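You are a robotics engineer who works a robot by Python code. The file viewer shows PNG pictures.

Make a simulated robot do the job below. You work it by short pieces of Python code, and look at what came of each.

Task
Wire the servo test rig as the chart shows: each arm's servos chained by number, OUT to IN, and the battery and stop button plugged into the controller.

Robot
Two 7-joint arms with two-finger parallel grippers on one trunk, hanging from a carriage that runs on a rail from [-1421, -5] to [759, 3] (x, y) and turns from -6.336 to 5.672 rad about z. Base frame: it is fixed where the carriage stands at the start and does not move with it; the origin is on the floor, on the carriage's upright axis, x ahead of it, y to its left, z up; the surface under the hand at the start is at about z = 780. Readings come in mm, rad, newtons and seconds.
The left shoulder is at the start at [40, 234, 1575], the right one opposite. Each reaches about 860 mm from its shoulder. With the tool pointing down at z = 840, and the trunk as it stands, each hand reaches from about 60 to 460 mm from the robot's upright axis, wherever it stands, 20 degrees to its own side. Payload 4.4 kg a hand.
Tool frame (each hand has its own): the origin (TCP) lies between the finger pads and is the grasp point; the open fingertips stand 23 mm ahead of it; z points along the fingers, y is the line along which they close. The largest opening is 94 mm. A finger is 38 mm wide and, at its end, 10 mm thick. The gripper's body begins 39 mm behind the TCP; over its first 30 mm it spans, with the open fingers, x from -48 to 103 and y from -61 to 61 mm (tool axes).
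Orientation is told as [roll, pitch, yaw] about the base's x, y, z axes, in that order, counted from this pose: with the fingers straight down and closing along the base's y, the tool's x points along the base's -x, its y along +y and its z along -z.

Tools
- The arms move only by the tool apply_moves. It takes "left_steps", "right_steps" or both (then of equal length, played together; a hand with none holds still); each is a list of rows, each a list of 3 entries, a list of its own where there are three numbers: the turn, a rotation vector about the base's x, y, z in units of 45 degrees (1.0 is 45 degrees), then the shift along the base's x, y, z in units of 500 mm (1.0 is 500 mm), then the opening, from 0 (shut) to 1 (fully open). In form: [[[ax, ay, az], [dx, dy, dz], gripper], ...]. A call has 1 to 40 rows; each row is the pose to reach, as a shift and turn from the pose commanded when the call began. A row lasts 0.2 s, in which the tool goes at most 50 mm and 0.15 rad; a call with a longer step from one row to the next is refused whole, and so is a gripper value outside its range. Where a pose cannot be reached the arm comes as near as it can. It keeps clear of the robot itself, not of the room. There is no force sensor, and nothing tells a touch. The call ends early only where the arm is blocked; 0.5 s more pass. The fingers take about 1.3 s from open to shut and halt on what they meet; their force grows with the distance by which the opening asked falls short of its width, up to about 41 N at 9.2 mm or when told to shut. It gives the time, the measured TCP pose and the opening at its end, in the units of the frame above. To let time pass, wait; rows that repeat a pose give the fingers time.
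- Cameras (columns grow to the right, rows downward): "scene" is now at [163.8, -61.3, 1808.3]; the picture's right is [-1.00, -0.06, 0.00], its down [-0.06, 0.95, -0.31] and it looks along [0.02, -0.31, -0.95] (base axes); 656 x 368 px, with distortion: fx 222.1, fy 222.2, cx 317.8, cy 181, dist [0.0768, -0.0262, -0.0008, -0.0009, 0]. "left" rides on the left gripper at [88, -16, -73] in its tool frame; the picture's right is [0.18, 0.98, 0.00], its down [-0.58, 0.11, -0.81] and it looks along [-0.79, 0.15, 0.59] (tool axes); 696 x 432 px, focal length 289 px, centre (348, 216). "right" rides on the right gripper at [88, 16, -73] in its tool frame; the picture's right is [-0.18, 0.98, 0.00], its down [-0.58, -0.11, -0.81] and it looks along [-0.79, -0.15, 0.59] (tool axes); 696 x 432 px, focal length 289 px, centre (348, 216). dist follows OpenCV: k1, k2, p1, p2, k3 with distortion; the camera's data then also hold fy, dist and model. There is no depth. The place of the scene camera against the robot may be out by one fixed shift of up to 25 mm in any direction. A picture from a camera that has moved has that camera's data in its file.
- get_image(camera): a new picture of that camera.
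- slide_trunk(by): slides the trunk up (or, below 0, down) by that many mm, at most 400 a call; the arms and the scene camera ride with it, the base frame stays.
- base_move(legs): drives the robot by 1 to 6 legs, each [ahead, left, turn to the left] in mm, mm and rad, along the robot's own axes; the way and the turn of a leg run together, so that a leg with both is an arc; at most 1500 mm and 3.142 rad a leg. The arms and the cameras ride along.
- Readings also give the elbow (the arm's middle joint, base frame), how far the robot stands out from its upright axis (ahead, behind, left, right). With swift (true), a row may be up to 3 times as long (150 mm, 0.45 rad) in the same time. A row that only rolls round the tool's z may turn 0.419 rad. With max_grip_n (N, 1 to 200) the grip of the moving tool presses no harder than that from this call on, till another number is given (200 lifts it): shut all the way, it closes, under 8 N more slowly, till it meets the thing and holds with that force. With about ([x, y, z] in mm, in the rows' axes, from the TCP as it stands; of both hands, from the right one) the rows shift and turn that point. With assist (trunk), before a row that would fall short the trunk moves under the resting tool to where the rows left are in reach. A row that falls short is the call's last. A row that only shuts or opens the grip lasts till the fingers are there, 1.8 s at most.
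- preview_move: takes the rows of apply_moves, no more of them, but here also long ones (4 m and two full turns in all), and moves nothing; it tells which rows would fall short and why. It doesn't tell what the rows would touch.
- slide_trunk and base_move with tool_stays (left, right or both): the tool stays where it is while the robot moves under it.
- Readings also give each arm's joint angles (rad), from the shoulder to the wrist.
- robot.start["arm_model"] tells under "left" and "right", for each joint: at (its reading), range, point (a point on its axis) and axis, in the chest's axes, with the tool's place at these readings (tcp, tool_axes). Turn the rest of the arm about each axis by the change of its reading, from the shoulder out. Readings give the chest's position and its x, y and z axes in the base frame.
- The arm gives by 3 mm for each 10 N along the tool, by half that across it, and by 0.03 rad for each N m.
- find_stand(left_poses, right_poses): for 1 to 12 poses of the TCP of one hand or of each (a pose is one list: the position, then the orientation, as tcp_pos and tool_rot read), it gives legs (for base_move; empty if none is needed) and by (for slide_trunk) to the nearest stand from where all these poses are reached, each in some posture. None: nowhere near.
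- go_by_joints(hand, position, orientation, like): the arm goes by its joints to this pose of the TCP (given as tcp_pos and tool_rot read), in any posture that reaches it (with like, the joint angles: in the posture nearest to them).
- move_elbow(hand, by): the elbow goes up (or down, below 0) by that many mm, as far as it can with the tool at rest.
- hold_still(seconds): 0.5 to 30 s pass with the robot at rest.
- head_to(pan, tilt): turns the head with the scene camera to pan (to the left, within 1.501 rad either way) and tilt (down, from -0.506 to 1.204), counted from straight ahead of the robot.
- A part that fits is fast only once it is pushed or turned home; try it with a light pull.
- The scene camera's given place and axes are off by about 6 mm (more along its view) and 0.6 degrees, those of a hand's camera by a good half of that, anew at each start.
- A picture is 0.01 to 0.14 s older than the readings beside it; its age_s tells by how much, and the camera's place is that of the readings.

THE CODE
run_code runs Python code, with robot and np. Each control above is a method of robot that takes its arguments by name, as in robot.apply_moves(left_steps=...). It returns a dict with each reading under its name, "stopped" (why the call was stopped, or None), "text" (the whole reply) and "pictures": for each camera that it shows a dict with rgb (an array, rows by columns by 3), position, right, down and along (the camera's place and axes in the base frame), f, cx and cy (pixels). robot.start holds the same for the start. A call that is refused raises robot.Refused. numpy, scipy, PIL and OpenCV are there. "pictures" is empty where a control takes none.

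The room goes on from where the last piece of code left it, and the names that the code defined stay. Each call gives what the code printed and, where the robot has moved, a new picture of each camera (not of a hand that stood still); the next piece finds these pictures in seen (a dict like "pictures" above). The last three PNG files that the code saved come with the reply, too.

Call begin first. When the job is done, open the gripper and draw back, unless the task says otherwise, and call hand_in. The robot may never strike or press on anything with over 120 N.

Request:
begin()

```text
The code runs in /workdir/runs/start0.
t: 0.0
left_tcp_pos: [379.1, -20.9, 1058.5]
left_tool_rot: [0.001, 0.0, -0.001]
left_grip_width: 93.8
left_joint angles: [0.173, -0.073, -0.691, 1.508, 0.054, -1.688, 0.7]
left_elbow: [127.7, 187.5, 1213.5]
right_tcp_pos: [255.0, -370.6, 1068.8]
right_tool_rot: [0.0, 0.0, 0.0]
right_grip_width: 93.7
right_joint angles: [-0.415, 0.379, 0.12, 2.018, 0.396, -1.613, 0.059]
right_elbow: [-73.6, -376.4, 1246.5]
trunk travel left (down, up): [-712.0, 58.0]
robot x, y, heading: [2.2, -3.9, 0.003]
stands out: [433.0, 131.0, 298.0, 442.0]
chest position: [-0.8, 0.1, 1575.8]
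chest axes: [[1.0, 0.0, 0.0], [0.0, 1.0, 0.0], [0.0, 0.0, 1.0]]
head pan, tilt: [-1.508, 1.253]
at 0 s; pictures: scene, right, left
```

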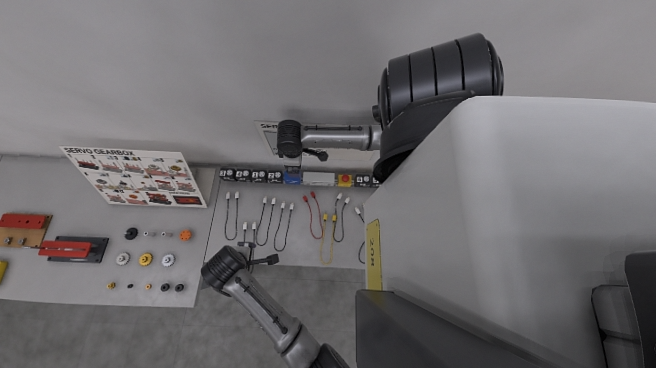

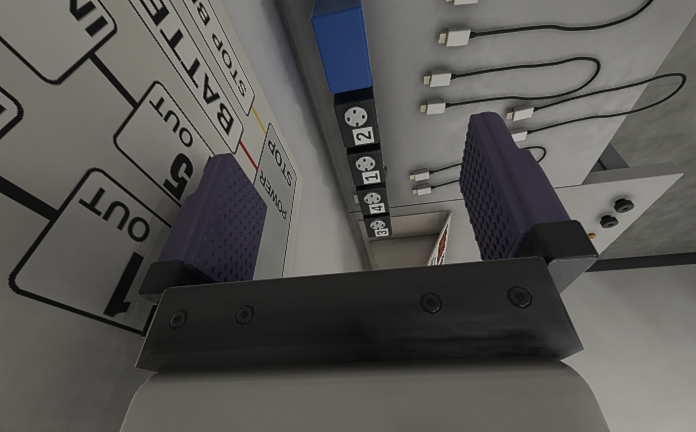

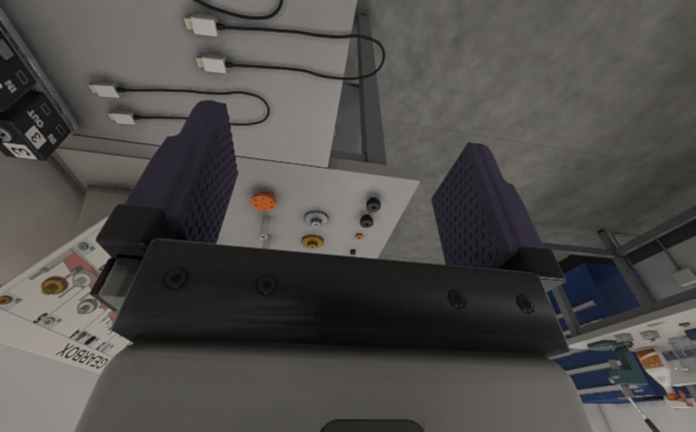

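```python
import json, os
from PIL import Image
s=robot.start
for k,v in s.items():
    if k not in('pictures',): print(k, v)
for k,p in s['pictures'].items():
    print(k,{a:b for a,b in p.items() if a!='rgb'}, p['rgb'].shape)
im=Image.fromarray(s['pictures']['scene']['rgb'])
im.crop((180,100,420,300)).resize((1200,1000),Image.LANCZOS).save('a.png')
print(os.listdir('.'))
```

```text
stopped None
text t: 0.0
left_tcp_pos: [379.1, -20.9, 1058.5]
left_tool_rot: [0.001, 0.0, -0.001]
left_grip_width: 93.8
left_joint angles: [0.173, -0.073, -0.691, 1.508, 0.054, -1.688, 0.7]
left_elbow: [127.7, 187.5, 1213.5]
right_tcp_pos: [255.0, -370.6, 1068.8]
right_tool_rot: [0.0, 0.0, 0.0]
right_grip_width: 93.7
right_joint angles: [-0.415, 0.379, 0.12, 2.018, 0.396, -1.613, 0.059]
right_elbow: [-73.6, -376.4, 1246.5]
trunk travel left (down, up): [-712.0, 58.0]
robot x, y, heading: [2.2, -3.9, 0.003]
stands out: [433.0, 131.0, 298.0, 442.0]
chest position: [-0.8, 0.1, 1575.8]
chest axes: [[1.0, 0.0, 0.0], [0.0, 1.0, 0.0], [0.0, 0.0, 1.0]]
head pan, tilt: [-1.508, 1.253]
t 0.0
left_tcp_pos [379.1, -20.9, 1058.5]
left_tool_rot [0.001, 0.0, -0.001]
left_grip_width 93.8
left_joint angles [0.173, -0.073, -0.691, 1.508, 0.054, -1.688, 0.7]
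left_elbow [127.7, 187.5, 1213.5]
right_tcp_pos [255.0, -370.6, 1068.8]
right_tool_rot [0.0, 0.0, 0.0]
right_grip_width 93.7
right_joint angles [-0.415, 0.379, 0.12, 2.018, 0.396, -1.613, 0.059]
right_elbow [-73.6, -376.4, 1246.5]
trunk travel left (down, up) [-712.0, 58.0]
robot x, y, heading [2.2, -3.9, 0.003]
stands out [433.0, 131.0, 298.0, 442.0]
chest position [-0.8, 0.1, 1575.8]
chest axes [[1.0, 0.0, 0.0], [0.0, 1.0, 0.0], [0.0, 0.0, 1.0]]
head pan, tilt [-1.508, 1.253]
arm_model {'left': {'at': [0.17331, -0.0733, -0.69185, 1.50814, 0.05498, -1.68791, 0.69988], 'range': [[-1.15192, 2.96706], [-0.40143, 2.56563], [-2.56563, 2.56563], [0.03491, 2.51327], [-2.86234, 2.86234], [-2.00713, 2.00713], [-3.00197, 3.00197]], 'point': [[40.0, 161.4, 0.0], [40.0, 234.4, 0.0], [59.3, 226.1, -110.3], [127.9, 187.0, -362.3], [210.9, 119.4, -381.1], [379.1, -22.2, -355.3], [379.1, -22.2, -410.3]], 'axis': [[0.0, -1.0, 0.0], [0.985, 0.0, 0.1725], [-0.172, 0.0732, 0.9824], [-0.6381, -0.768, -0.0545], [-0.7598, 0.6396, -0.1169], [-0.644, -0.765, 0.0001], [0.0, 0.0001, 1.0]], 'slides': [False, False, False, False, False, False, False], 'tcp': [379.1, -22.2, -517.3], 'tool_axes': [[-1.0, -0.0001, 0.0], [-0.0001, 1.0, -0.0001], [0.0, -0.0001, -1.0]]}, 'right': {'at': [-0.41591, 0.37943, 0.1206, 2.01708, 0.39567, -1.61268, 0.05917], 'range': [[-1.15192, 2.96706], [-0.40143, 2.56563], [-2.56563, 2.56563], [0.03491, 2.51327], [-2.86234, 2.86234], [-2.00713, 2.00713], [-3.00197, 3.00197]], 'point': [[40.0, -161.4, 0.0], [40.0, -234.3, 0.0], [-2.2, -276.0, -95.4], [-71.6, -376.6, -329.4], [34.2, -382.4, -354.0], [254.9, -369.3, -344.8], [254.9, -369.3, -399.8]], 'axis': [[0.0, -1.0, 0.0], [-0.9147, 0.0, 0.4041], [-0.3754, -0.3704, -0.8497], [0.0386, -0.9221, 0.385], [0.9974, 0.0591, 0.0415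], [0.0591, -0.9983, -0.0001], [-0.0003, 0.0001, -1.0]], 'slides': [False, False, False, False, False, False, False], 'tcp': [254.9, -369.3, -506.8], 'tool_axes': [[-1.0, 0.0001, 0.0003], [0.0001, 1.0, 0.0001], [-0.0003, 0.0001, -1.0]]}}
scene {'position': array([ 163.8,  -61.3, 1808.3]), 'right': array([-0.998 , -0.0625,  0.    ]), 'down': array([-0.0594,  0.9484, -0.3116]), 'along': array([ 0.0195, -0.311 , -0.9502]), 'f': 222.1, 'cx': 317.8, 'cy': 181.0, 'fy': 222.2, 'dist': array([ 0.0768, -0.0262, -0.0008, -0.0009,  0.    ]), 'model': 'radial', 'age_s': 0.051} (368, 656, 3)
right {'position': array([ 167.3, -355. , 1142. ]), 'right': array([ 1.832e-01,  9.831e-01, -3.000e-04]), 'down': array([ 0.5816, -0.1081,  0.8062]), 'along': array([ 0.7925, -0.1479, -0.5917]), 'f': 289.0, 'cx': 348.0, 'cy': 216.0, 'age_s': 0.014} (432, 696, 3)
left {'position': array([ 292.5,  -38.2, 1130.9]), 'right': array([-1.830e-01,  9.831e-01,  5.000e-04]), 'down': array([0.5819, 0.1079, 0.8061]), 'along': array([ 0.7924,  0.1479, -0.5917]), 'f': 289.0, 'cx': 348.0, 'cy': 216.0, 'age_s': 0.024} (432, 696, 3)
['now.json', '.link', '.new', 'a.png', '.mark', '.shown', 'printed.txt', 'pics']
at 0 s; pictures: a.png
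```

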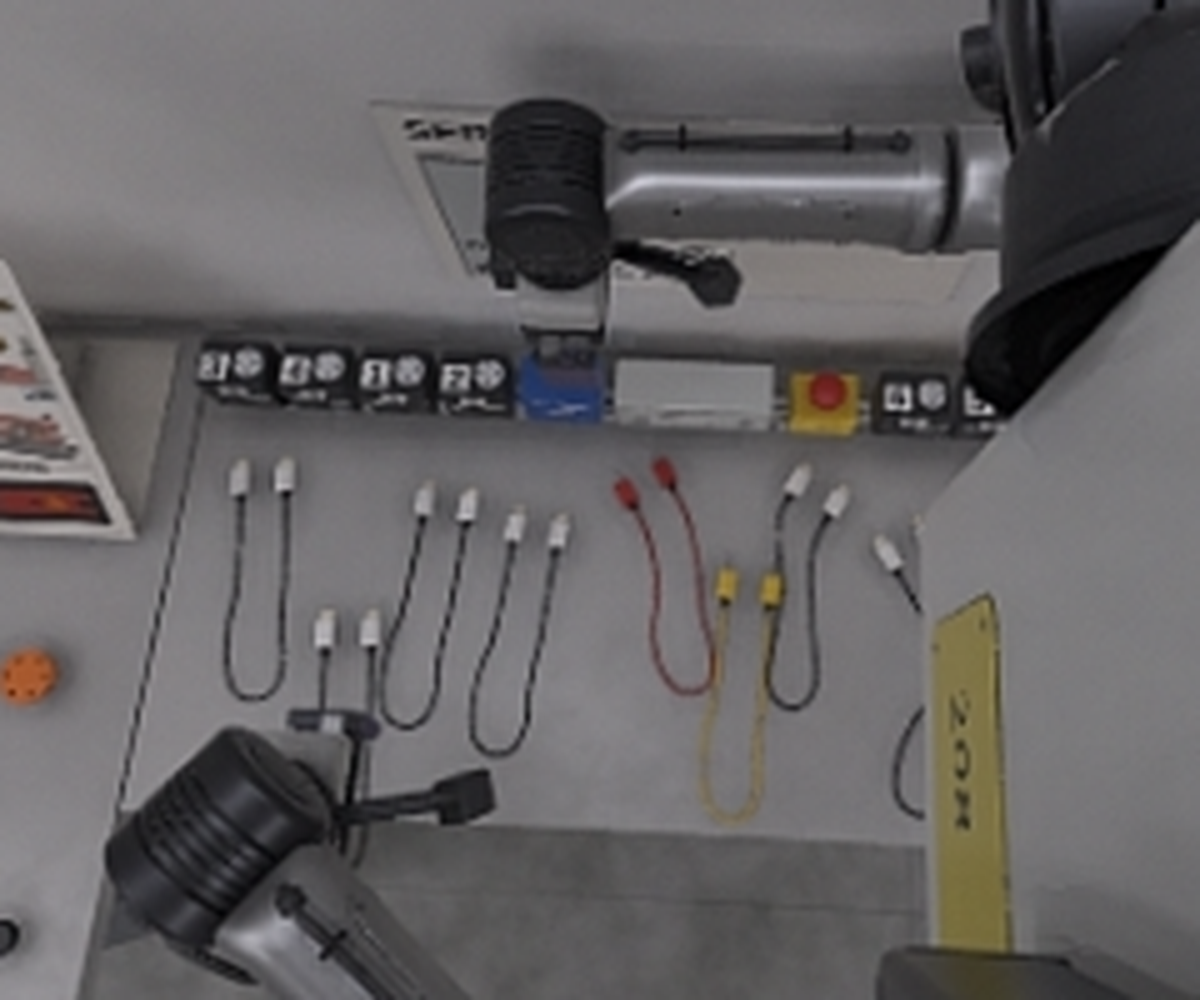

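```python
import cv2, time
from scipy.spatial.transform import Rotation as Ro, Slerp
np.set_printoptions(precision=3,suppress=True,linewidth=160)
R0=np.diag([-1.,1,-1])
def rpy2R(r): return Ro.from_euler('xyz',r).as_matrix()@R0
def R2rpy(R): return Ro.from_matrix(R@R0).as_euler('xyz')
S={'last':robot.start}
def upd(r):
    S['last']=r
    if r.get('stopped'): print('STOPPED:',r['stopped'])
    return r
def pose(h):
    r=S['last']; return np.array(r[h+'_tcp_pos'],float), rpy2R(r[h+'_tool_rot'])
def ray(p,u,v):
    if 'dist' in p and p['dist'] is not None:
        K=np.array([[p['f'],0,p['cx']],[0,p.get('fy',p['f']),p['cy']],[0,0,1]])
        x,y=cv2.undistortPoints(np.array([[[u,v]]],float),K,np.array(p['dist']))[0,0]
    else: x,y=(u-p['cx'])/p['f'],(v-p['cy'])/p['f']
    d=p['along']+x*p['right']+y*p['down']; return np.array(p['position']),d/np.linalg.norm(d)
def hit(p,u,v,val,ax=2):
    o,d=ray(p,u,v); return o+d*(val-o[ax])/d[ax]
def proj(p,X):
    X=np.atleast_2d(np.array(X,float))-p['position']
    c=np.stack([X@p['right'],X@p['down'],X@p['along']],1)
    if 'dist' in p and p['dist'] is not None:
        K=np.array([[p['f'],0,p['cx']],[0,p.get('fy',p['f']),p['cy']],[0,0,1]])
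        return cv2.projectPoints(c,np.zeros(3),np.zeros(3),K,np.array(p['dist']))[0][:,0]
    return np.stack([p['cx']+p['f']*c[:,0]/c[:,2],p['cy']+p['f']*c[:,1]/c[:,2]],1)
def tri(obs):
    A=np.zeros((3,3));b=np.zeros(3)
    rs=[ray(*o) for o in obs]
    for o,d in rs:
        M=np.eye(3)-np.outer(d,d);A+=M;b+=M@o
    X=np.linalg.solve(A,b)
    return X,[round(float(np.linalg.norm(np.cross(X-o,d))),2) for o,d in rs]
sc=robot.start['pictures']['scene']
for n,(u,v,z) in dict(s3=(227,174,830),ctrl=(318,177,830),edge=(328,267,780),chartTL=(254,120,1200),plug=(228,196,785),wallbase=(240,165,780)).items(): print(n,hit(sc,u,v,z))
rows_r=[[[0,0,0],[-35/500*i/6,170/500*i/6,30/500*i/6],1] for i in range(1,7)]
rows_l=[[[0,0,0],[-150/500*i/6,200/500*i/6,40/500*i/6],1] for i in range(1,7)]
r=upd(robot.apply_moves(left_steps=rows_l,right_steps=rows_r)); print(r['text'])
```

```text
s3 [ 604.927 -389.109  830.   ]
ctrl [ 184.172 -401.138  830.   ]
edge [116.914 -13.581 780.   ]
chartTL [ 387.742 -448.033 1200.   ]
plug [ 600.01  -295.985  785.   ]
wallbase [ 573.525 -456.717  780.   ]
t: 1.7
left_tcp_pos: [229.3, 177.9, 1096.9]
left_tool_rot: [-0.001, -0.002, -0.001]
left_grip_width: 93.8
left_joint angles: [-0.298, 0.401, -0.497, 2.21, 0.192, -1.744, 0.637]
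left_elbow: [-38.8, 367.9, 1231.4]
right_tcp_pos: [222.3, -199.1, 1098.8]
right_tool_rot: [-0.002, 0.0, -0.002]
right_grip_width: 93.7
right_joint angles: [-0.44, 0.162, -0.227, 2.236, 0.045, -1.77, 0.284]
right_elbow: [-90.7, -291.7, 1225.2]
left joints allow a turn about the tool's z of: [5.061, -1.745]
right joints allow a turn about the tool's z of: [0.873, -5.061]
trunk travel left (down, up): [-712.0, 58.0]
robot x, y, heading: [2.2, -3.9, 0.003]
stands out: [283.0, 160.0, 443.0, 351.0]
chest position: [-0.7, -0.2, 1575.8]
chest axes: [[1.0, -0.0001, 0.0001], [0.0001, 1.0, -0.0005], [-0.0001, 0.0005, 1.0]]
head pan, tilt: [-1.508, 1.253]
at 2 s; pictures: scene, right, left
```

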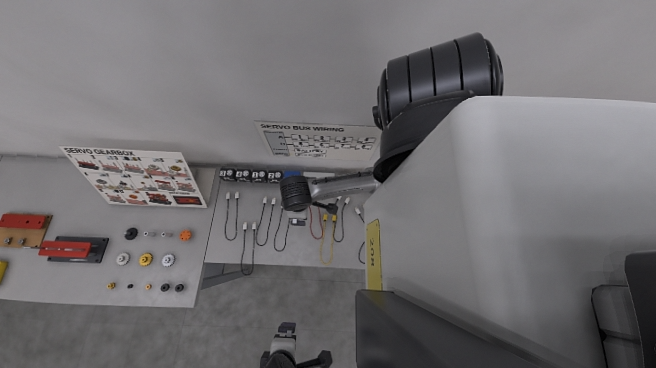

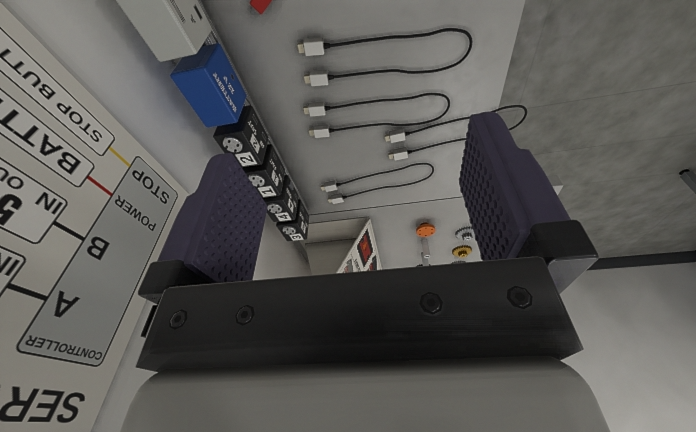

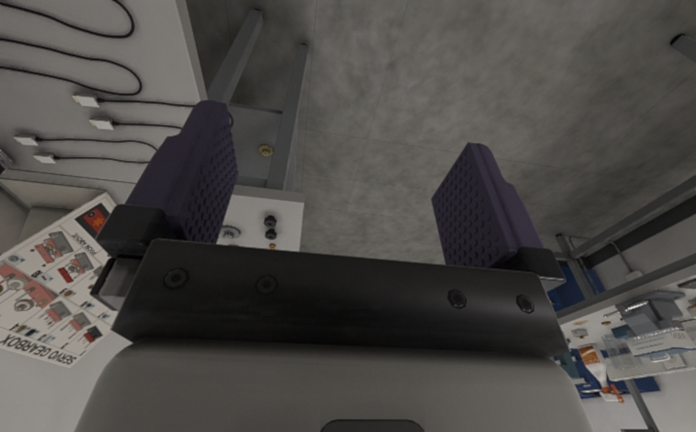

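```python
r=upd(robot.base_move(legs=[[0,0,-np.pi/2-0.003]])); print(r['text'])
r=upd(robot.head_to(pan=0,tilt=1.1)); print(r['text'])
print(r['pictures'].keys())
```

```text
t: 5.9
left_tcp_pos: [166.3, -237.3, 1096.6]
left_tool_rot: [0.0, -0.001, -1.617]
left_grip_width: 93.8
left_joint angles: [-0.295, 0.4, -0.499, 2.208, 0.19, -1.747, 0.637]
left_elbow: [364.8, 14.7, 1232.1]
right_tcp_pos: [-208.0, -214.2, 1098.7]
right_tool_rot: [0.0, 0.0, -1.615]
right_grip_width: 93.7
right_joint angles: [-0.438, 0.162, -0.227, 2.234, 0.049, -1.77, 0.283]
right_elbow: [-284.0, 103.6, 1227.9]
trunk travel left (down, up): [-712.0, 58.0]
robot x, y, heading: [-1.1, 0.8, -1.616]
stands out: [283.0, 160.0, 442.0, 350.0]
chest position: [-0.8, 0.2, 1575.8]
chest axes: [[-0.0454, -0.999, 0.0], [0.999, -0.0454, 0.0], [0.0, 0.0, 1.0]]
head pan, tilt: [-1.508, 1.253]
t: 7.9
left_tcp_pos: [166.6, -237.2, 1096.6]
left_tool_rot: [0.0, -0.001, -1.615]
left_grip_width: 93.8
left_joint angles: [-0.297, 0.4, -0.499, 2.208, 0.19, -1.747, 0.637]
left_elbow: [365.9, 19.8, 1232.6]
right_tcp_pos: [-207.7, -214.4, 1098.7]
right_tool_rot: [0.0, 0.0, -1.615]
right_grip_width: 93.7
right_joint angles: [-0.438, 0.162, -0.227, 2.234, 0.047, -1.772, 0.283]
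right_elbow: [-280.9, 99.5, 1226.5]
trunk travel left (down, up): [-712.0, 58.0]
robot x, y, heading: [-1.1, 0.8, -1.616]
stands out: [283.0, 160.0, 442.0, 350.0]
chest position: [-0.8, 0.2, 1575.8]
chest axes: [[-0.0446, -0.999, 0.0], [0.999, -0.0446, 0.0], [0.0, 0.0, 1.0]]
head pan, tilt: [0.0, 1.101]
dict_keys([])
at 8 s; pictures: scene, right, left
```

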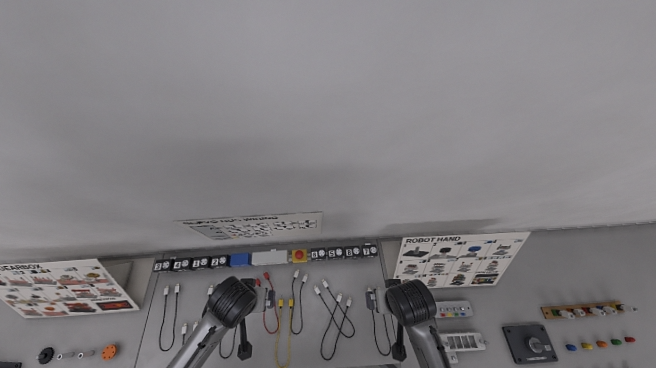

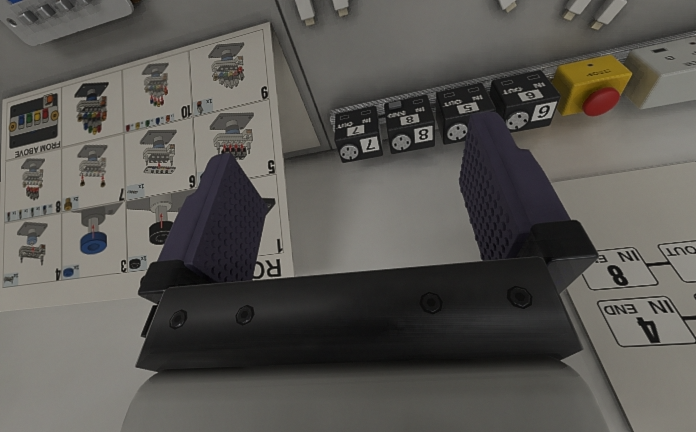

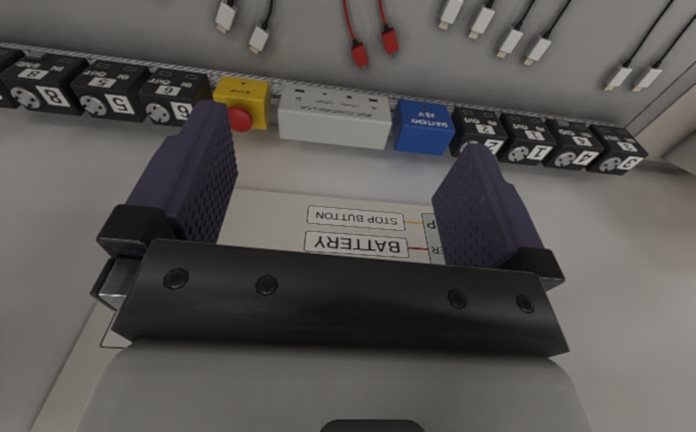

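```python
def Rtool(tilt=0,yaw=0,roll=0):
    # facing -y; tilt>0: fingers point forward (toward -y); yaw about base z (deg)
    B=rpy2R([0,0,-np.pi/2])
    return Ro.from_euler('z',yaw,degrees=True).as_matrix()@Ro.from_euler('y',roll,degrees=True).as_matrix()@Ro.from_euler('x',-tilt,degrees=True).as_matrix()@B
print(Rtool(30))
G={'left':1.0,'right':1.0}
CMD={}
def cmd(h):
    return CMD[h] if h in CMD else pose(h)
def mkrows(h,wps,step=45,rstep=0.14):
    p0,Ra=cmd(h); rows=[]; pc,Rc,gc=p0,Ra,G[h]
    for w in wps:
        p=np.array(w[0],float) if w[0] is not None else pc
        R=w[1] if len(w)>1 and w[1] is not None else Rc
        g=w[2] if len(w)>2 and w[2] is not None else gc
        st=w[3] if len(w)>3 else step
        rv=Ro.from_matrix(R@Rc.T).as_rotvec()
        n=max(1,int(np.ceil(max(np.linalg.norm(p-pc)/st,np.linalg.norm(rv)/rstep)-1e-6)))
        for i in range(1,n+1):
            t=i/n; Ri=Ro.from_rotvec(rv*t).as_matrix()@Rc
            rows.append([(Ro.from_matrix(Ri@Ra.T).as_rotvec()/(np.pi/4)).tolist(),((pc+(p-pc)*t-p0)/500).tolist(),float(g)])
        pc,Rc,gc=p,R,g
    return rows,(pc,Rc,gc)
def path(h,wps,step=45,rstep=0.14,quiet=False,**kw):
    rows,(p,R,g)=mkrows(h,wps,step,rstep)
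    assert len(rows)<=40,len(rows)
    r=upd(robot.apply_moves(**{h+'_steps':rows},**kw))
    G[h]=g
    pm,Rm=pose(h)
    e=pm-p; er=Ro.from_matrix(Rm@R.T).as_rotvec()
    if r['stopped'] or 'short' in r['text']:
        CMD.pop(h,None); print(r['text'])
    else: CMD[h]=(p,R)
    if not quiet: print(h,'t',r['t'],'at',pm,'err',e.round(1),'rerr',np.degrees(er).round(1),'w',r[h+'_grip_width'])
    return r
def mv(h,p=None,R=None,g=None,**kw): return path(h,[(p,R,g)],**kw)
def pic(c): 
    r=robot.get_image(camera=c); return r['pictures'][c]
def show(p,name,box=None,s=2,rot=True):
    im=Image.fromarray(p['rgb'])
    if box: im=im.crop(box)
    im=im.resize((int(im.width*s),int(im.height*s)),Image.BICUBIC)
    if rot: im=im.rotate(180)
    im.save(name)
r=mv('right',[-30,-200,1150],Rtool(50))
print(r['text'])
p=r['pictures']['right'] if 'right' in r['pictures'] else pic('right')
show(p,'a.png')
```

```text
[[-0.     1.     0.   ]
 [ 0.866  0.    -0.5  ]
 [-0.5   -0.    -0.866]]
right t 9.7 at [ -29.  -198.7 1147.8] err [ 1.   1.3 -2.2] rerr [-0.  -0.  -0.1] w 93.7
t: 9.7
left_tcp_pos: [166.5, -237.4, 1096.6]
left_tool_rot: [0.0, -0.001, -1.615]
left_grip_width: 93.8
left_joint angles: [-0.297, 0.4, -0.499, 2.206, 0.19, -1.745, 0.637]
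left_elbow: [365.9, 19.8, 1232.6]
right_tcp_pos: [-29.0, -198.7, 1147.8]
right_tool_rot: [0.001, -0.873, -1.573]
right_grip_width: 93.7
right_joint angles: [-0.744, -0.03, -0.691, 2.162, -0.984, -0.822, 0.707]
right_elbow: [-195.4, 204.4, 1283.0]
right joints allow a turn about the tool's z of: [0.524, -4.887]
trunk travel left (down, up): [-712.0, 58.0]
robot x, y, heading: [-1.1, 0.8, -1.616]
stands out: [284.0, 275.0, 442.0, 302.0]
chest position: [-0.9, -0.0, 1576.3]
chest axes: [[-0.0445, -0.999, 0.0002], [0.999, -0.0445, -0.0002], [0.0002, 0.0002, 1.0]]
head pan, tilt: [0.0, 1.101]
at 10 s; pictures: scene, right, a.png
```

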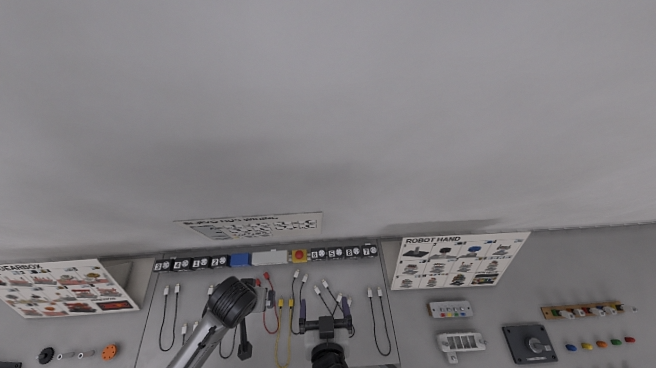

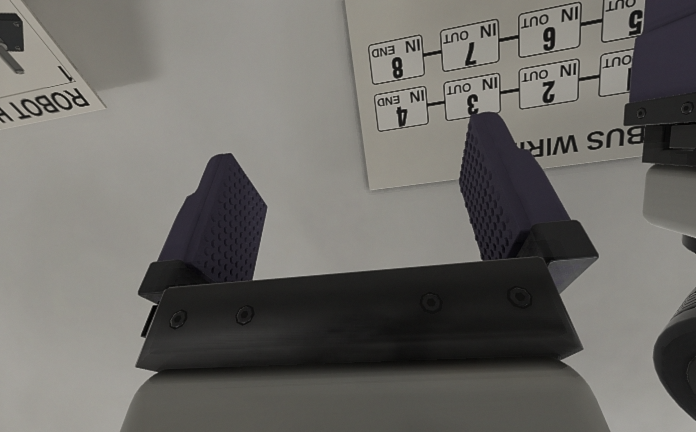

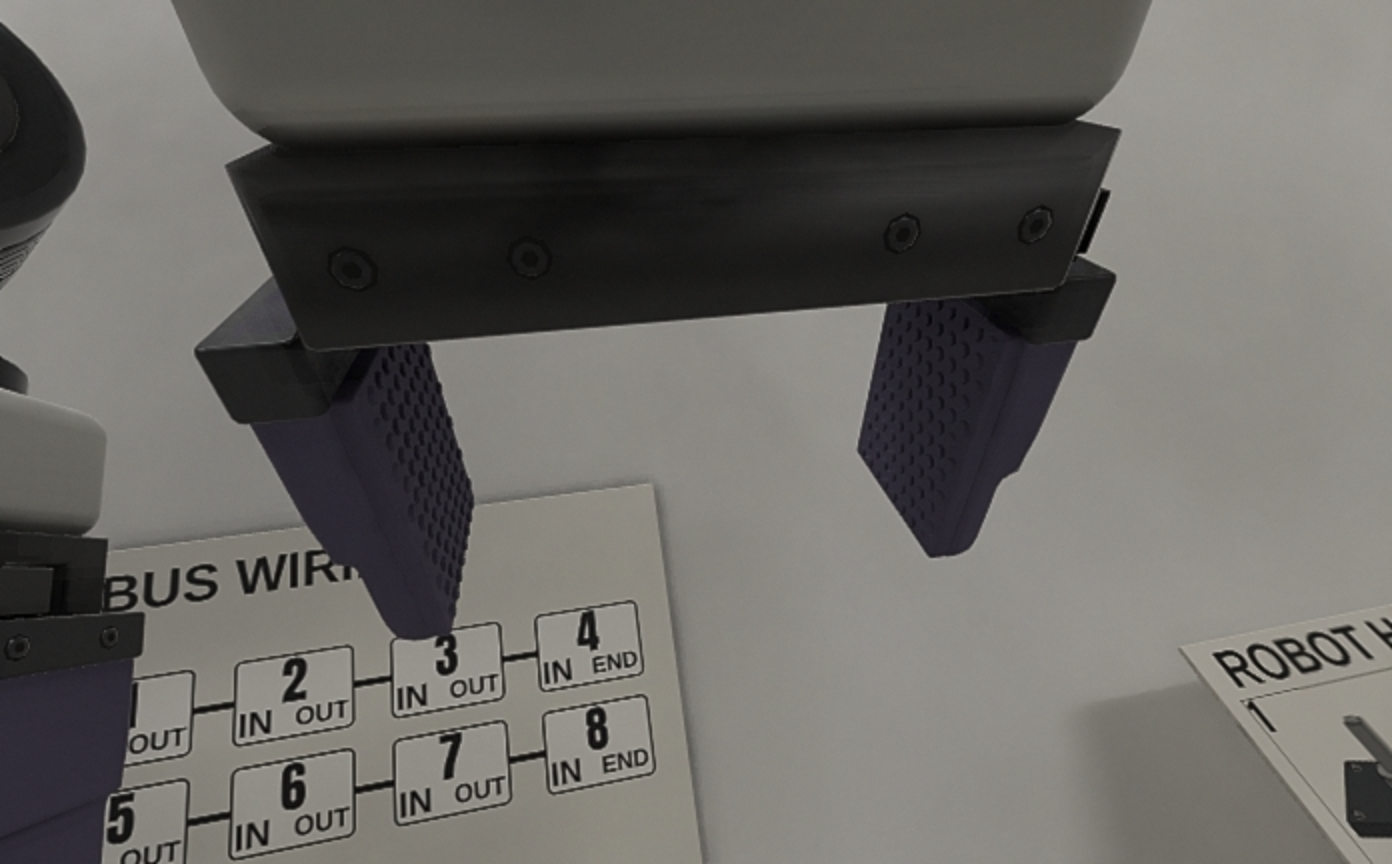

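```python
r=mv('left',[400,-150,1100],Rtool(0))
r=mv('right',[130,-170,1130],Rtool(35))
p=r['pictures']['right']
show(p,'a.png')
print(r['text'])
```

```text
left t 11.3 at [ 400.  -147.9 1099.1] err [ 0.   2.1 -0.9] rerr [-0.1  0.2 -0.2] w 93.8
right t 13.3 at [ 130.8 -171.6 1133.1] err [ 0.8 -1.6  3.1] rerr [-0.2  0.1 -0.1] w 93.7
Traceback (most recent call last):
  File "code5", line 4, in <module>
    p=r['pictures']['right']
      ~~~~~~~~~~~~~^^^^^^^^^
KeyError: 'right'
at 13 s; pictures: scene, right, left
```

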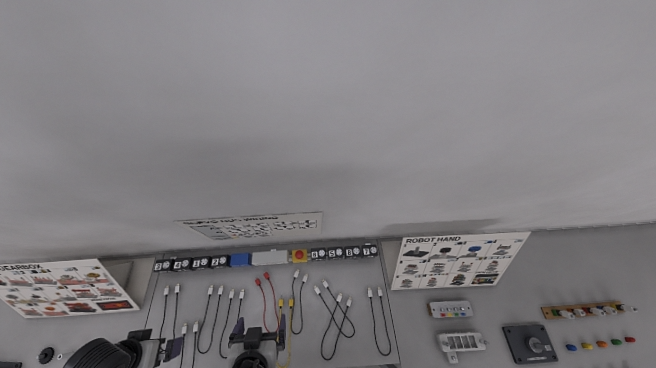

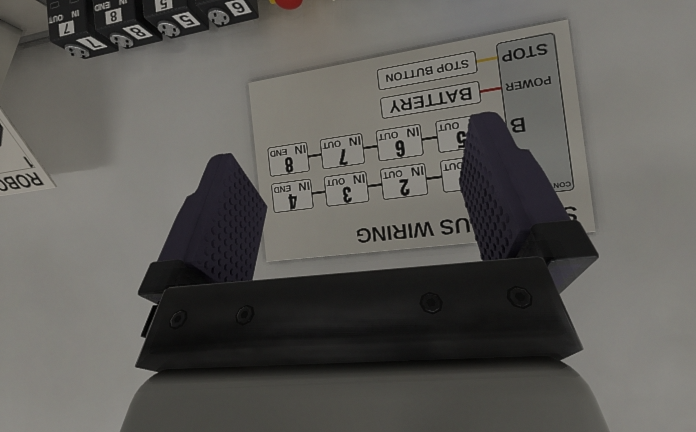

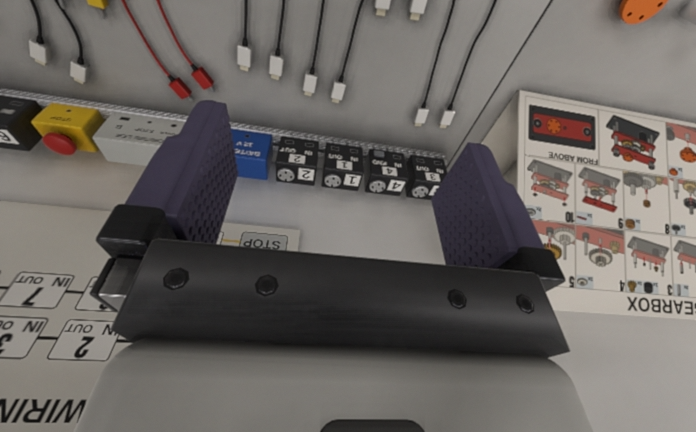

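```python
P={}
r=mv('right',[130,-200,1000],Rtool(0))
r=upd(robot.slide_trunk(by=-100)); CMD.clear(); print(r['text'])
r=mv('right',[130,-260,880],Rtool(0))
p=P['c1']=pic('right'); show(p,'a.png',(0,0,696,280),2)
r=mv('right',[-20,-260,880],Rtool(0))
p=P['c2']=pic('right'); show(p,'b.png',(0,0,696,280),2)
r=mv('right',[-150,-260,880],Rtool(0))
p=P['c3']=pic('right'); show(p,'c.png',(0,0,696,280),2)
```

```text
right t 15.0 at [ 129.3 -199.2 1001.4] err [-0.7  0.8  1.4] rerr [-0.1  0.  -0.2] w 93.7
t: 16.8
left_tcp_pos: [399.4, -147.5, 999.0]
left_tool_rot: [0.0, 0.001, -1.572]
left_grip_width: 93.8
left_joint angles: [-0.948, 0.84, 0.103, 2.222, 0.588, -1.19, 0.483]
left_elbow: [521.4, 117.8, 1309.1]
right_tcp_pos: [128.5, -197.1, 901.5]
right_tool_rot: [0.0, -0.003, -1.575]
right_grip_width: 93.7
right_joint angles: [-0.042, -0.159, -1.059, 1.405, -0.117, -1.522, 1.028]
right_elbow: [-149.9, -34.2, 1111.9]
trunk travel left (down, up): [-612.0, 158.0]
robot x, y, heading: [-1.1, 0.8, -1.616]
stands out: [271.0, 223.0, 598.0, 300.0]
chest position: [-0.4, 0.3, 1476.9]
chest axes: [[-0.0446, -0.999, 0.0001], [0.999, -0.0446, 0.0001], [0.0, 0.0001, 1.0]]
head pan, tilt: [0.0, 1.101]
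right t 18.1 at [ 130.1 -261.   878.3] err [ 0.1 -1.  -1.7] rerr [0.3 0.1 0.2] w 93.7
right t 19.3 at [ -21.3 -260.3  879.7] err [-1.3 -0.3 -0.3] rerr [ 0.2 -0.3  0.3] w 93.7
right t 20.5 at [-150.8 -260.8  880.4] err [-0.8 -0.8  0.4] rerr [ 0.2 -0.2  0.3] w 93.7
at 21 s; pictures: scene, right, left, a.png, b.png, c.png
```

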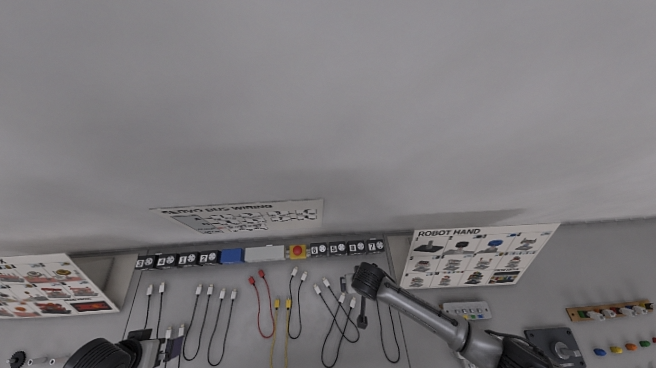

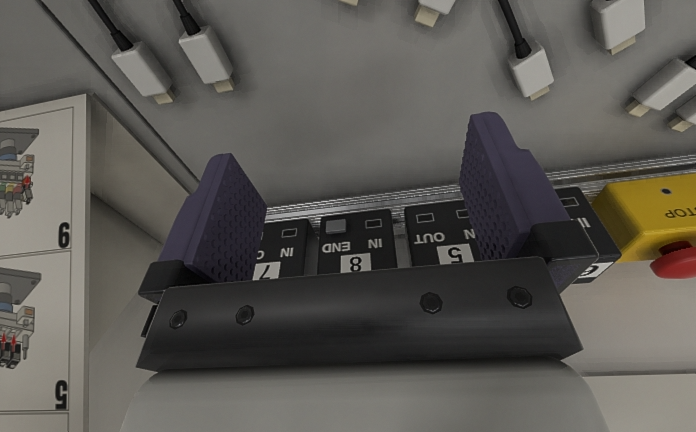

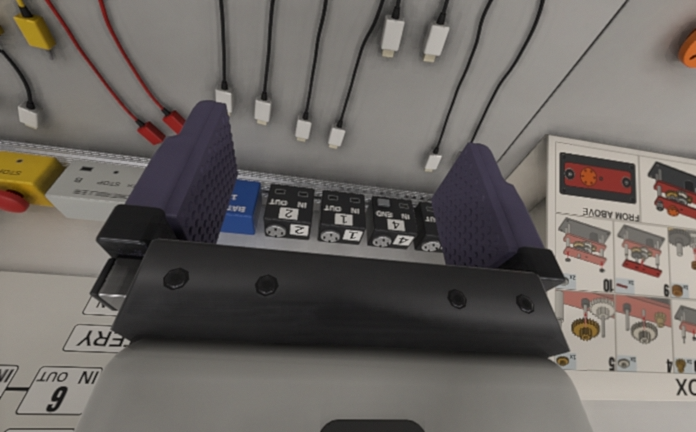

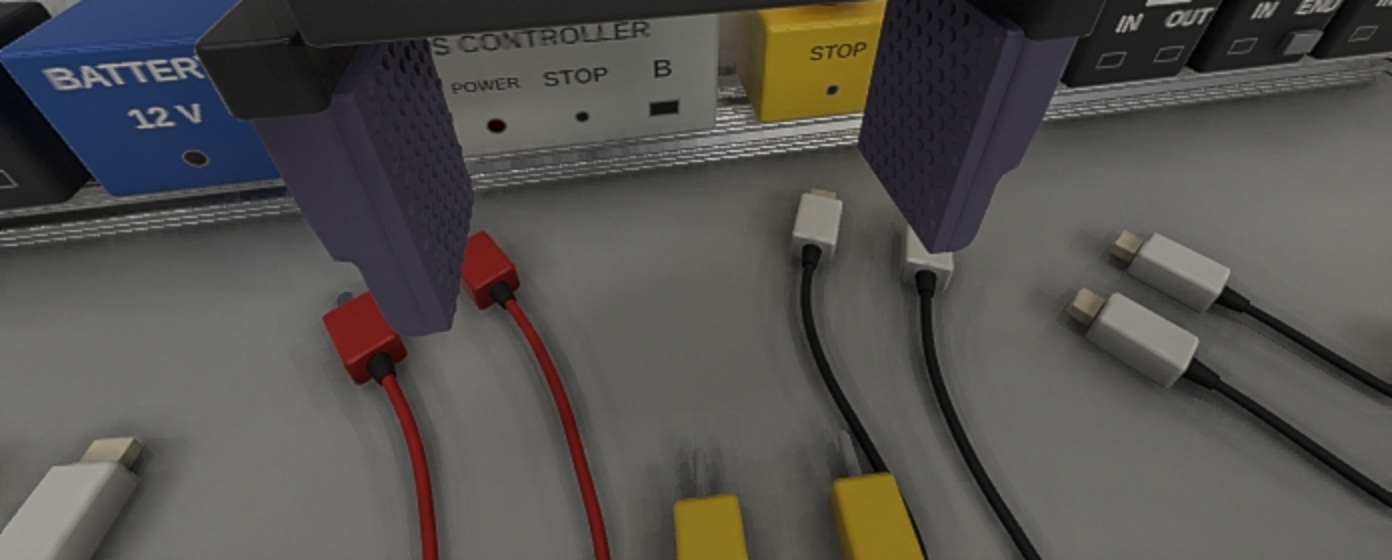

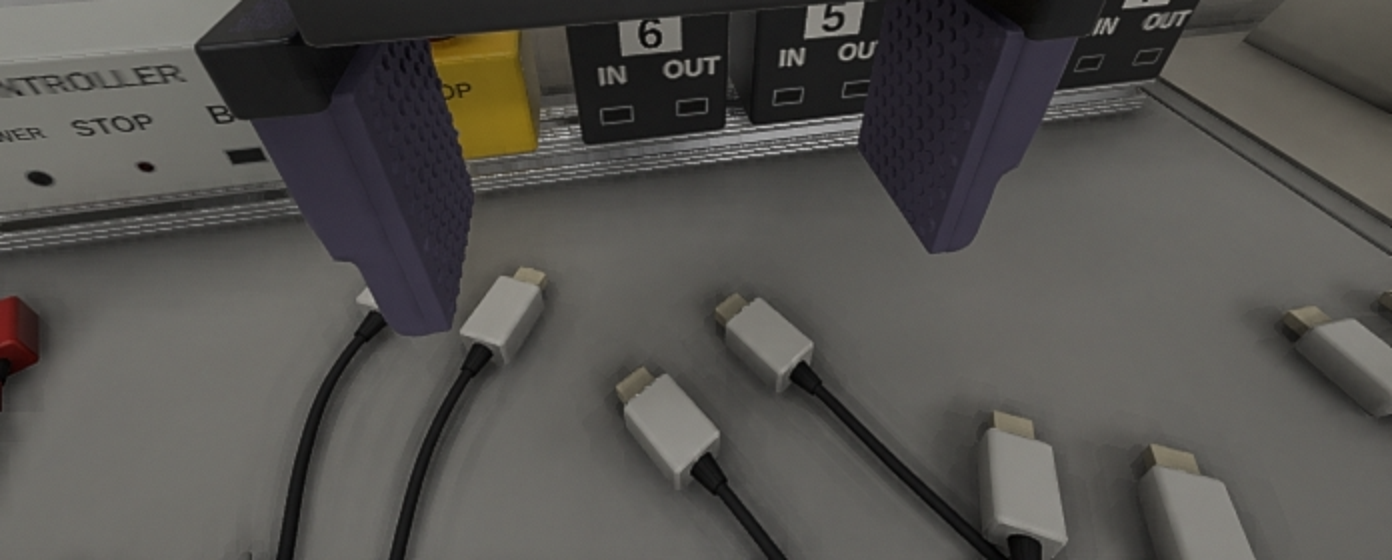

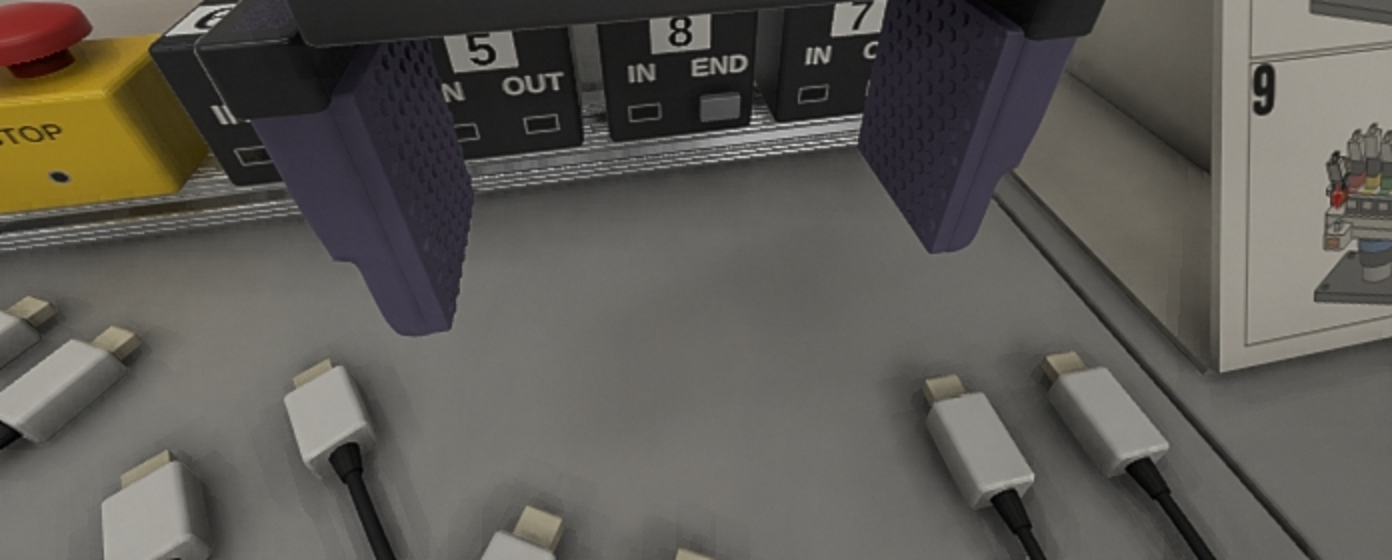

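```python
def uv(x,y,s=2,box=(0,0,696,280)): return (box[2]-x/s-0.5, box[3]-y/s-0.5)
print('B',tri([(P['c1'],*uv(664,108)),(P['c2'],*uv(246,156))]))
print('stop',tri([(P['c1'],*uv(582,117)),(P['c2'],*uv(146,167))]))
print('pow',tri([(P['c1'],*uv(497,126)),(P['c2'],*uv(40,178))]))
print('btn',tri([(P['c1'],*uv(832,90)),(P['c3'],*uv(59,177))]))
print('5out',tri([(P['c1'],*uv(1169,54)),(P['c3'],*uv(542,124))]))
print('5in',tri([(P['c1'],*uv(1110,60)),(P['c2'],*uv(788,96))]))
print('7in',tri([(P['c2'],*uv(1088,63)),(P['c3'],*uv(813,94))]))
for k in P: print(k,{a:b for a,b in P[k].items() if a!='rgb'})
show(P['c2'],'a.png',(300,170,460,280),8)
show(P['c3'],'b.png',(130,20,290,130),8)
show(P['c1'],'c.png',(330,170,490,280),8)
```

```text
B (array([ 124.474, -363.484,  823.449]), [0.23, 0.23])
stop (array([ 156.547, -363.288,  823.357]), [0.2, 0.2])
pow (array([ 188.245, -362.48 ,  823.904]), [0.12, 0.12])
btn (array([  54.567, -362.968,  823.273]), [0.97, 0.97])
5out (array([-108.458, -365.127,  822.795]), [0.78, 0.78])
5in (array([ -79.413, -366.843,  822.401]), [0.14, 0.14])
7in (array([-219.075, -366.142,  822.841]), [0.58, 0.58])
c1 {'position': array([ 146.3, -176.2,  953.6]), 'right': array([ 0.984, -0.18 , -0.   ]), 'down': array([-0.107, -0.585,  0.804]), 'along': array([-0.145, -0.791, -0.595]), 'f': 289.0, 'cx': 348.0, 'cy': 216.0, 'age_s': 0.019}
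c2 {'position': array([  -6. , -175.8,  954.1]), 'right': array([ 0.984, -0.178,  0.003]), 'down': array([-0.108, -0.582,  0.806]), 'along': array([-0.142, -0.793, -0.592]), 'f': 289.0, 'cx': 348.0, 'cy': 216.0, 'age_s': 0.023}
c3 {'position': array([-135. , -175.7,  954.7]), 'right': array([ 0.984, -0.177,  0.001]), 'down': array([-0.106, -0.585,  0.804]), 'along': array([-0.142, -0.791, -0.595]), 'f': 289.0, 'cx': 348.0, 'cy': 216.0, 'age_s': 0.041}
at 21 s; pictures: a.png, b.png, c.png
```

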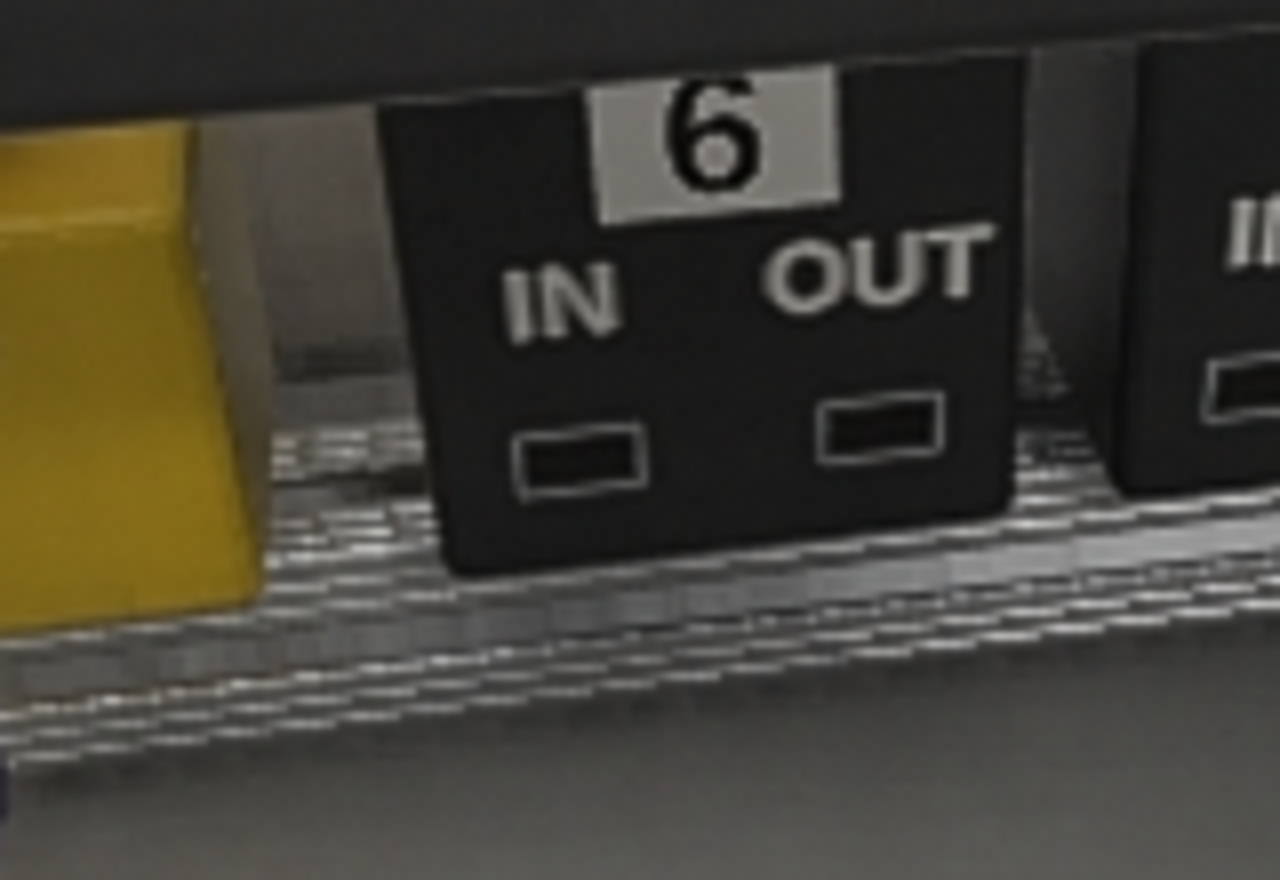

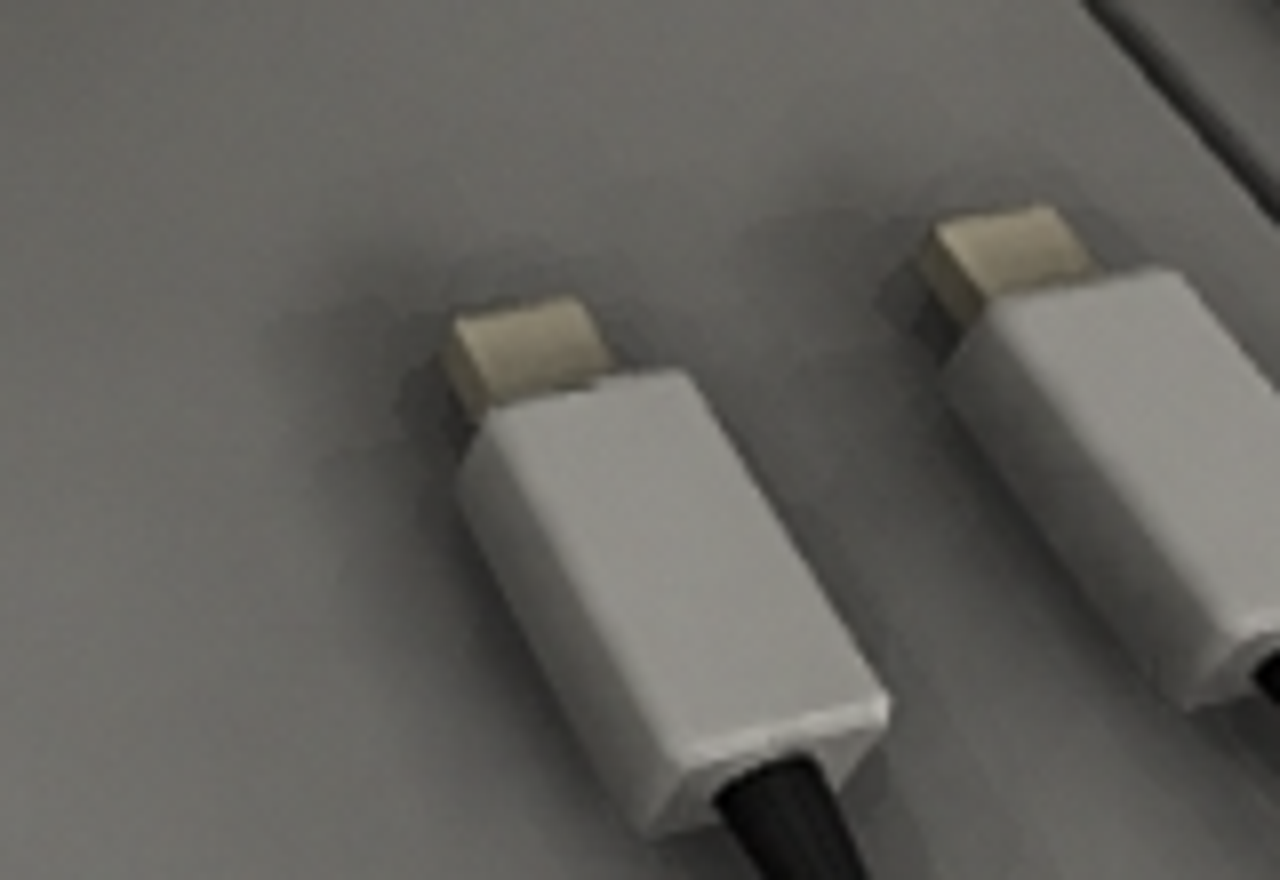

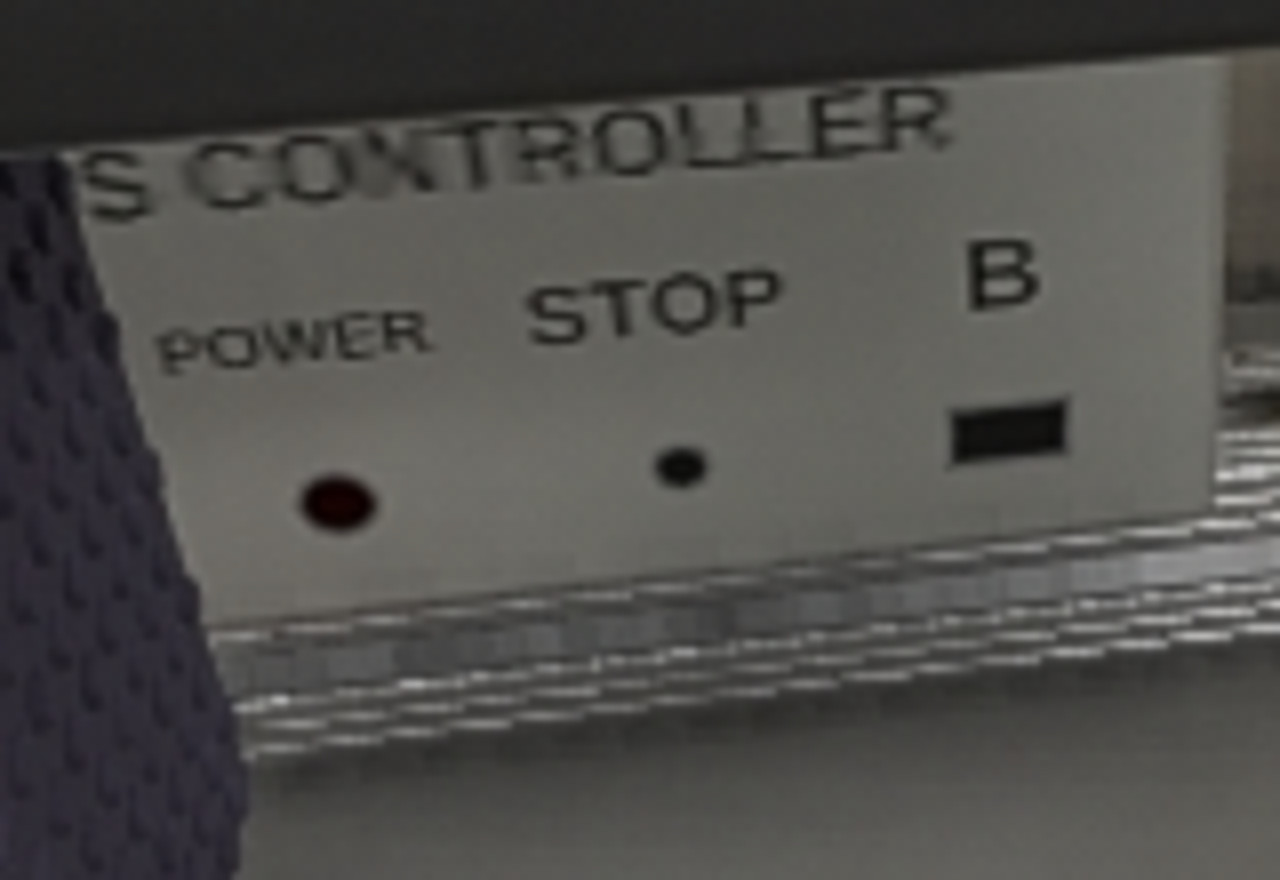

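```python
CAM0={'right':(np.array([88.,16,-73]),None),'left':(np.array([88.,-16,-73]),None)}
def snap(h):
    r=upd(robot.get_image(camera=h)) if False else robot.get_image(camera=h)
    p=dict(r['pictures'][h]); 
    src=r if h+'_tcp_pos' in r else S['last']
    p['tp']=np.array(src[h+'_tcp_pos'],float); p['tR']=rpy2R(src[h+'_tool_rot']); p['h']=h; p['w']=src[h+'_grip_width']; p['q']=src.get(h+'_joint angles')
    return p
r=robot.get_image(camera='right'); print(r.keys()); print(r['text'])
p=snap('right')
Rc=np.stack([p['right'],p['down'],p['along']],1)
print(p['tR'].T@(p['position']-p['tp']), '\n',p['tR'].T@Rc)
print(repr(p['right'].tolist()),p['position'].tolist())
TOOLPTS=np.array([[x,y,z] for x in(-19,19) for y in(-58,58) for z in(23,)]+[[x,y,z] for x in(-48,103) for y in(-61,61) for z in(-39,-69)]+[[120,y,-100] for y in(-40,40)]+[[x,y,-200] for x in(-55,55) for y in (-55,55)])
def safe(p,R,zt=825):
    X=p+TOOLPTS@R.T
    return np.all((X[:,2]>zt)&((X[:,1]>-335)|(X[:,2]>925))&(X[:,1]>-420))
rng=np.random.default_rng(1)
views=[]
Rtc=p['tR'].T@Rc
while len(views)<26:
    R=Rtool(rng.uniform(-20,30),rng.uniform(-35,35),rng.uniform(-22,22))
    T=np.array([rng.uniform(-60,150),-364,835])
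    u,v=rng.uniform(280,440),rng.uniform(50,220)
    d=R@Rtc@np.array([(u-348)/289,(v-216)/289,1]); d/=np.linalg.norm(d)
    if d[1]>-0.6: continue
    c=T-d*rng.uniform(170,240); tp=c-R@np.array([88.,16,-73])
    if safe(tp,R) and -170<tp[0]<170: views.append((tp,R))
# order by nearest neighbour
cur=cmd('right'); order=[]
while views:
    k=int(np.argmin([np.linalg.norm(v[0]-cur[0])+200*Ro.from_matrix(v[1]@cur[1].T).magnitude() for v in views])); cur=views.pop(k); order.append(cur)
views=order
for v in views: print(v[0].round(),np.degrees(R2rpy(v[1])).round())
```

```text
dict_keys(['stopped', 'text', 'taken', 'pictures'])
taken
[ 85.246  16.43  -73.996] 
 [[-0.182 -0.582 -0.792]
 [ 0.983 -0.107 -0.147]
 [ 0.001 -0.806  0.592]]
[0.9841, -0.1774, 0.0012] [-135.0, -175.7, 954.7]
[ -72. -301.  892.] [ -2. -21. -96.]
[ -57. -252.  858.] [ -4. -25. -94.]
[ -32. -280.  946.] [-12. -20. -90.]
[ -25. -296.  946.] [  12.  -12. -105.]
[ -10. -297.  881.] [  0.  -6. -87.]
[  10. -283.  892.] [ -5.   1. -86.]
[  18. -269.  873.] [ -7. -10. -86.]
[  -5. -268.  875.] [ -6. -15. -66.]
[ -14. -272.  875.] [-16.  -6. -55.]
[ -28. -263.  892.] [-14. -15. -71.]
[ -90. -270.  903.] [-16. -21. -51.]
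[-104. -294.  922.] [  16.  -28. -102.]
[  52. -275.  927.] [ -1. -21. -82.]
[  69. -282.  868.] [ -9. -25. -71.]
[  84. -274.  887.] [-22.  -9. -81.]
[  67. -277.  911.] [-20.  -2. -57.]
[ 109. -285.  914.] [ -9.  14. -59.]
[  10. -274.  904.] [  8.   1. -65.]
[  48. -303.  938.] [ 16.  -7. -87.]
[  79. -302.  919.] [ -11.    2. -101.]
[  94. -297.  950.] [  -6.  -16. -109.]
[ 135. -279.  946.] [   2.  -29. -102.]
[ 156. -306.  936.] [  10.  -19. -111.]
[ 121. -275.  880.] [   1.  -18. -106.]
[ 152. -269.  880.] [-16.  -7. -97.]
[  29. -277.  927.] [ -21.   -7. -100.]
at 21 s; pictures: none, as the robot has not moved
```

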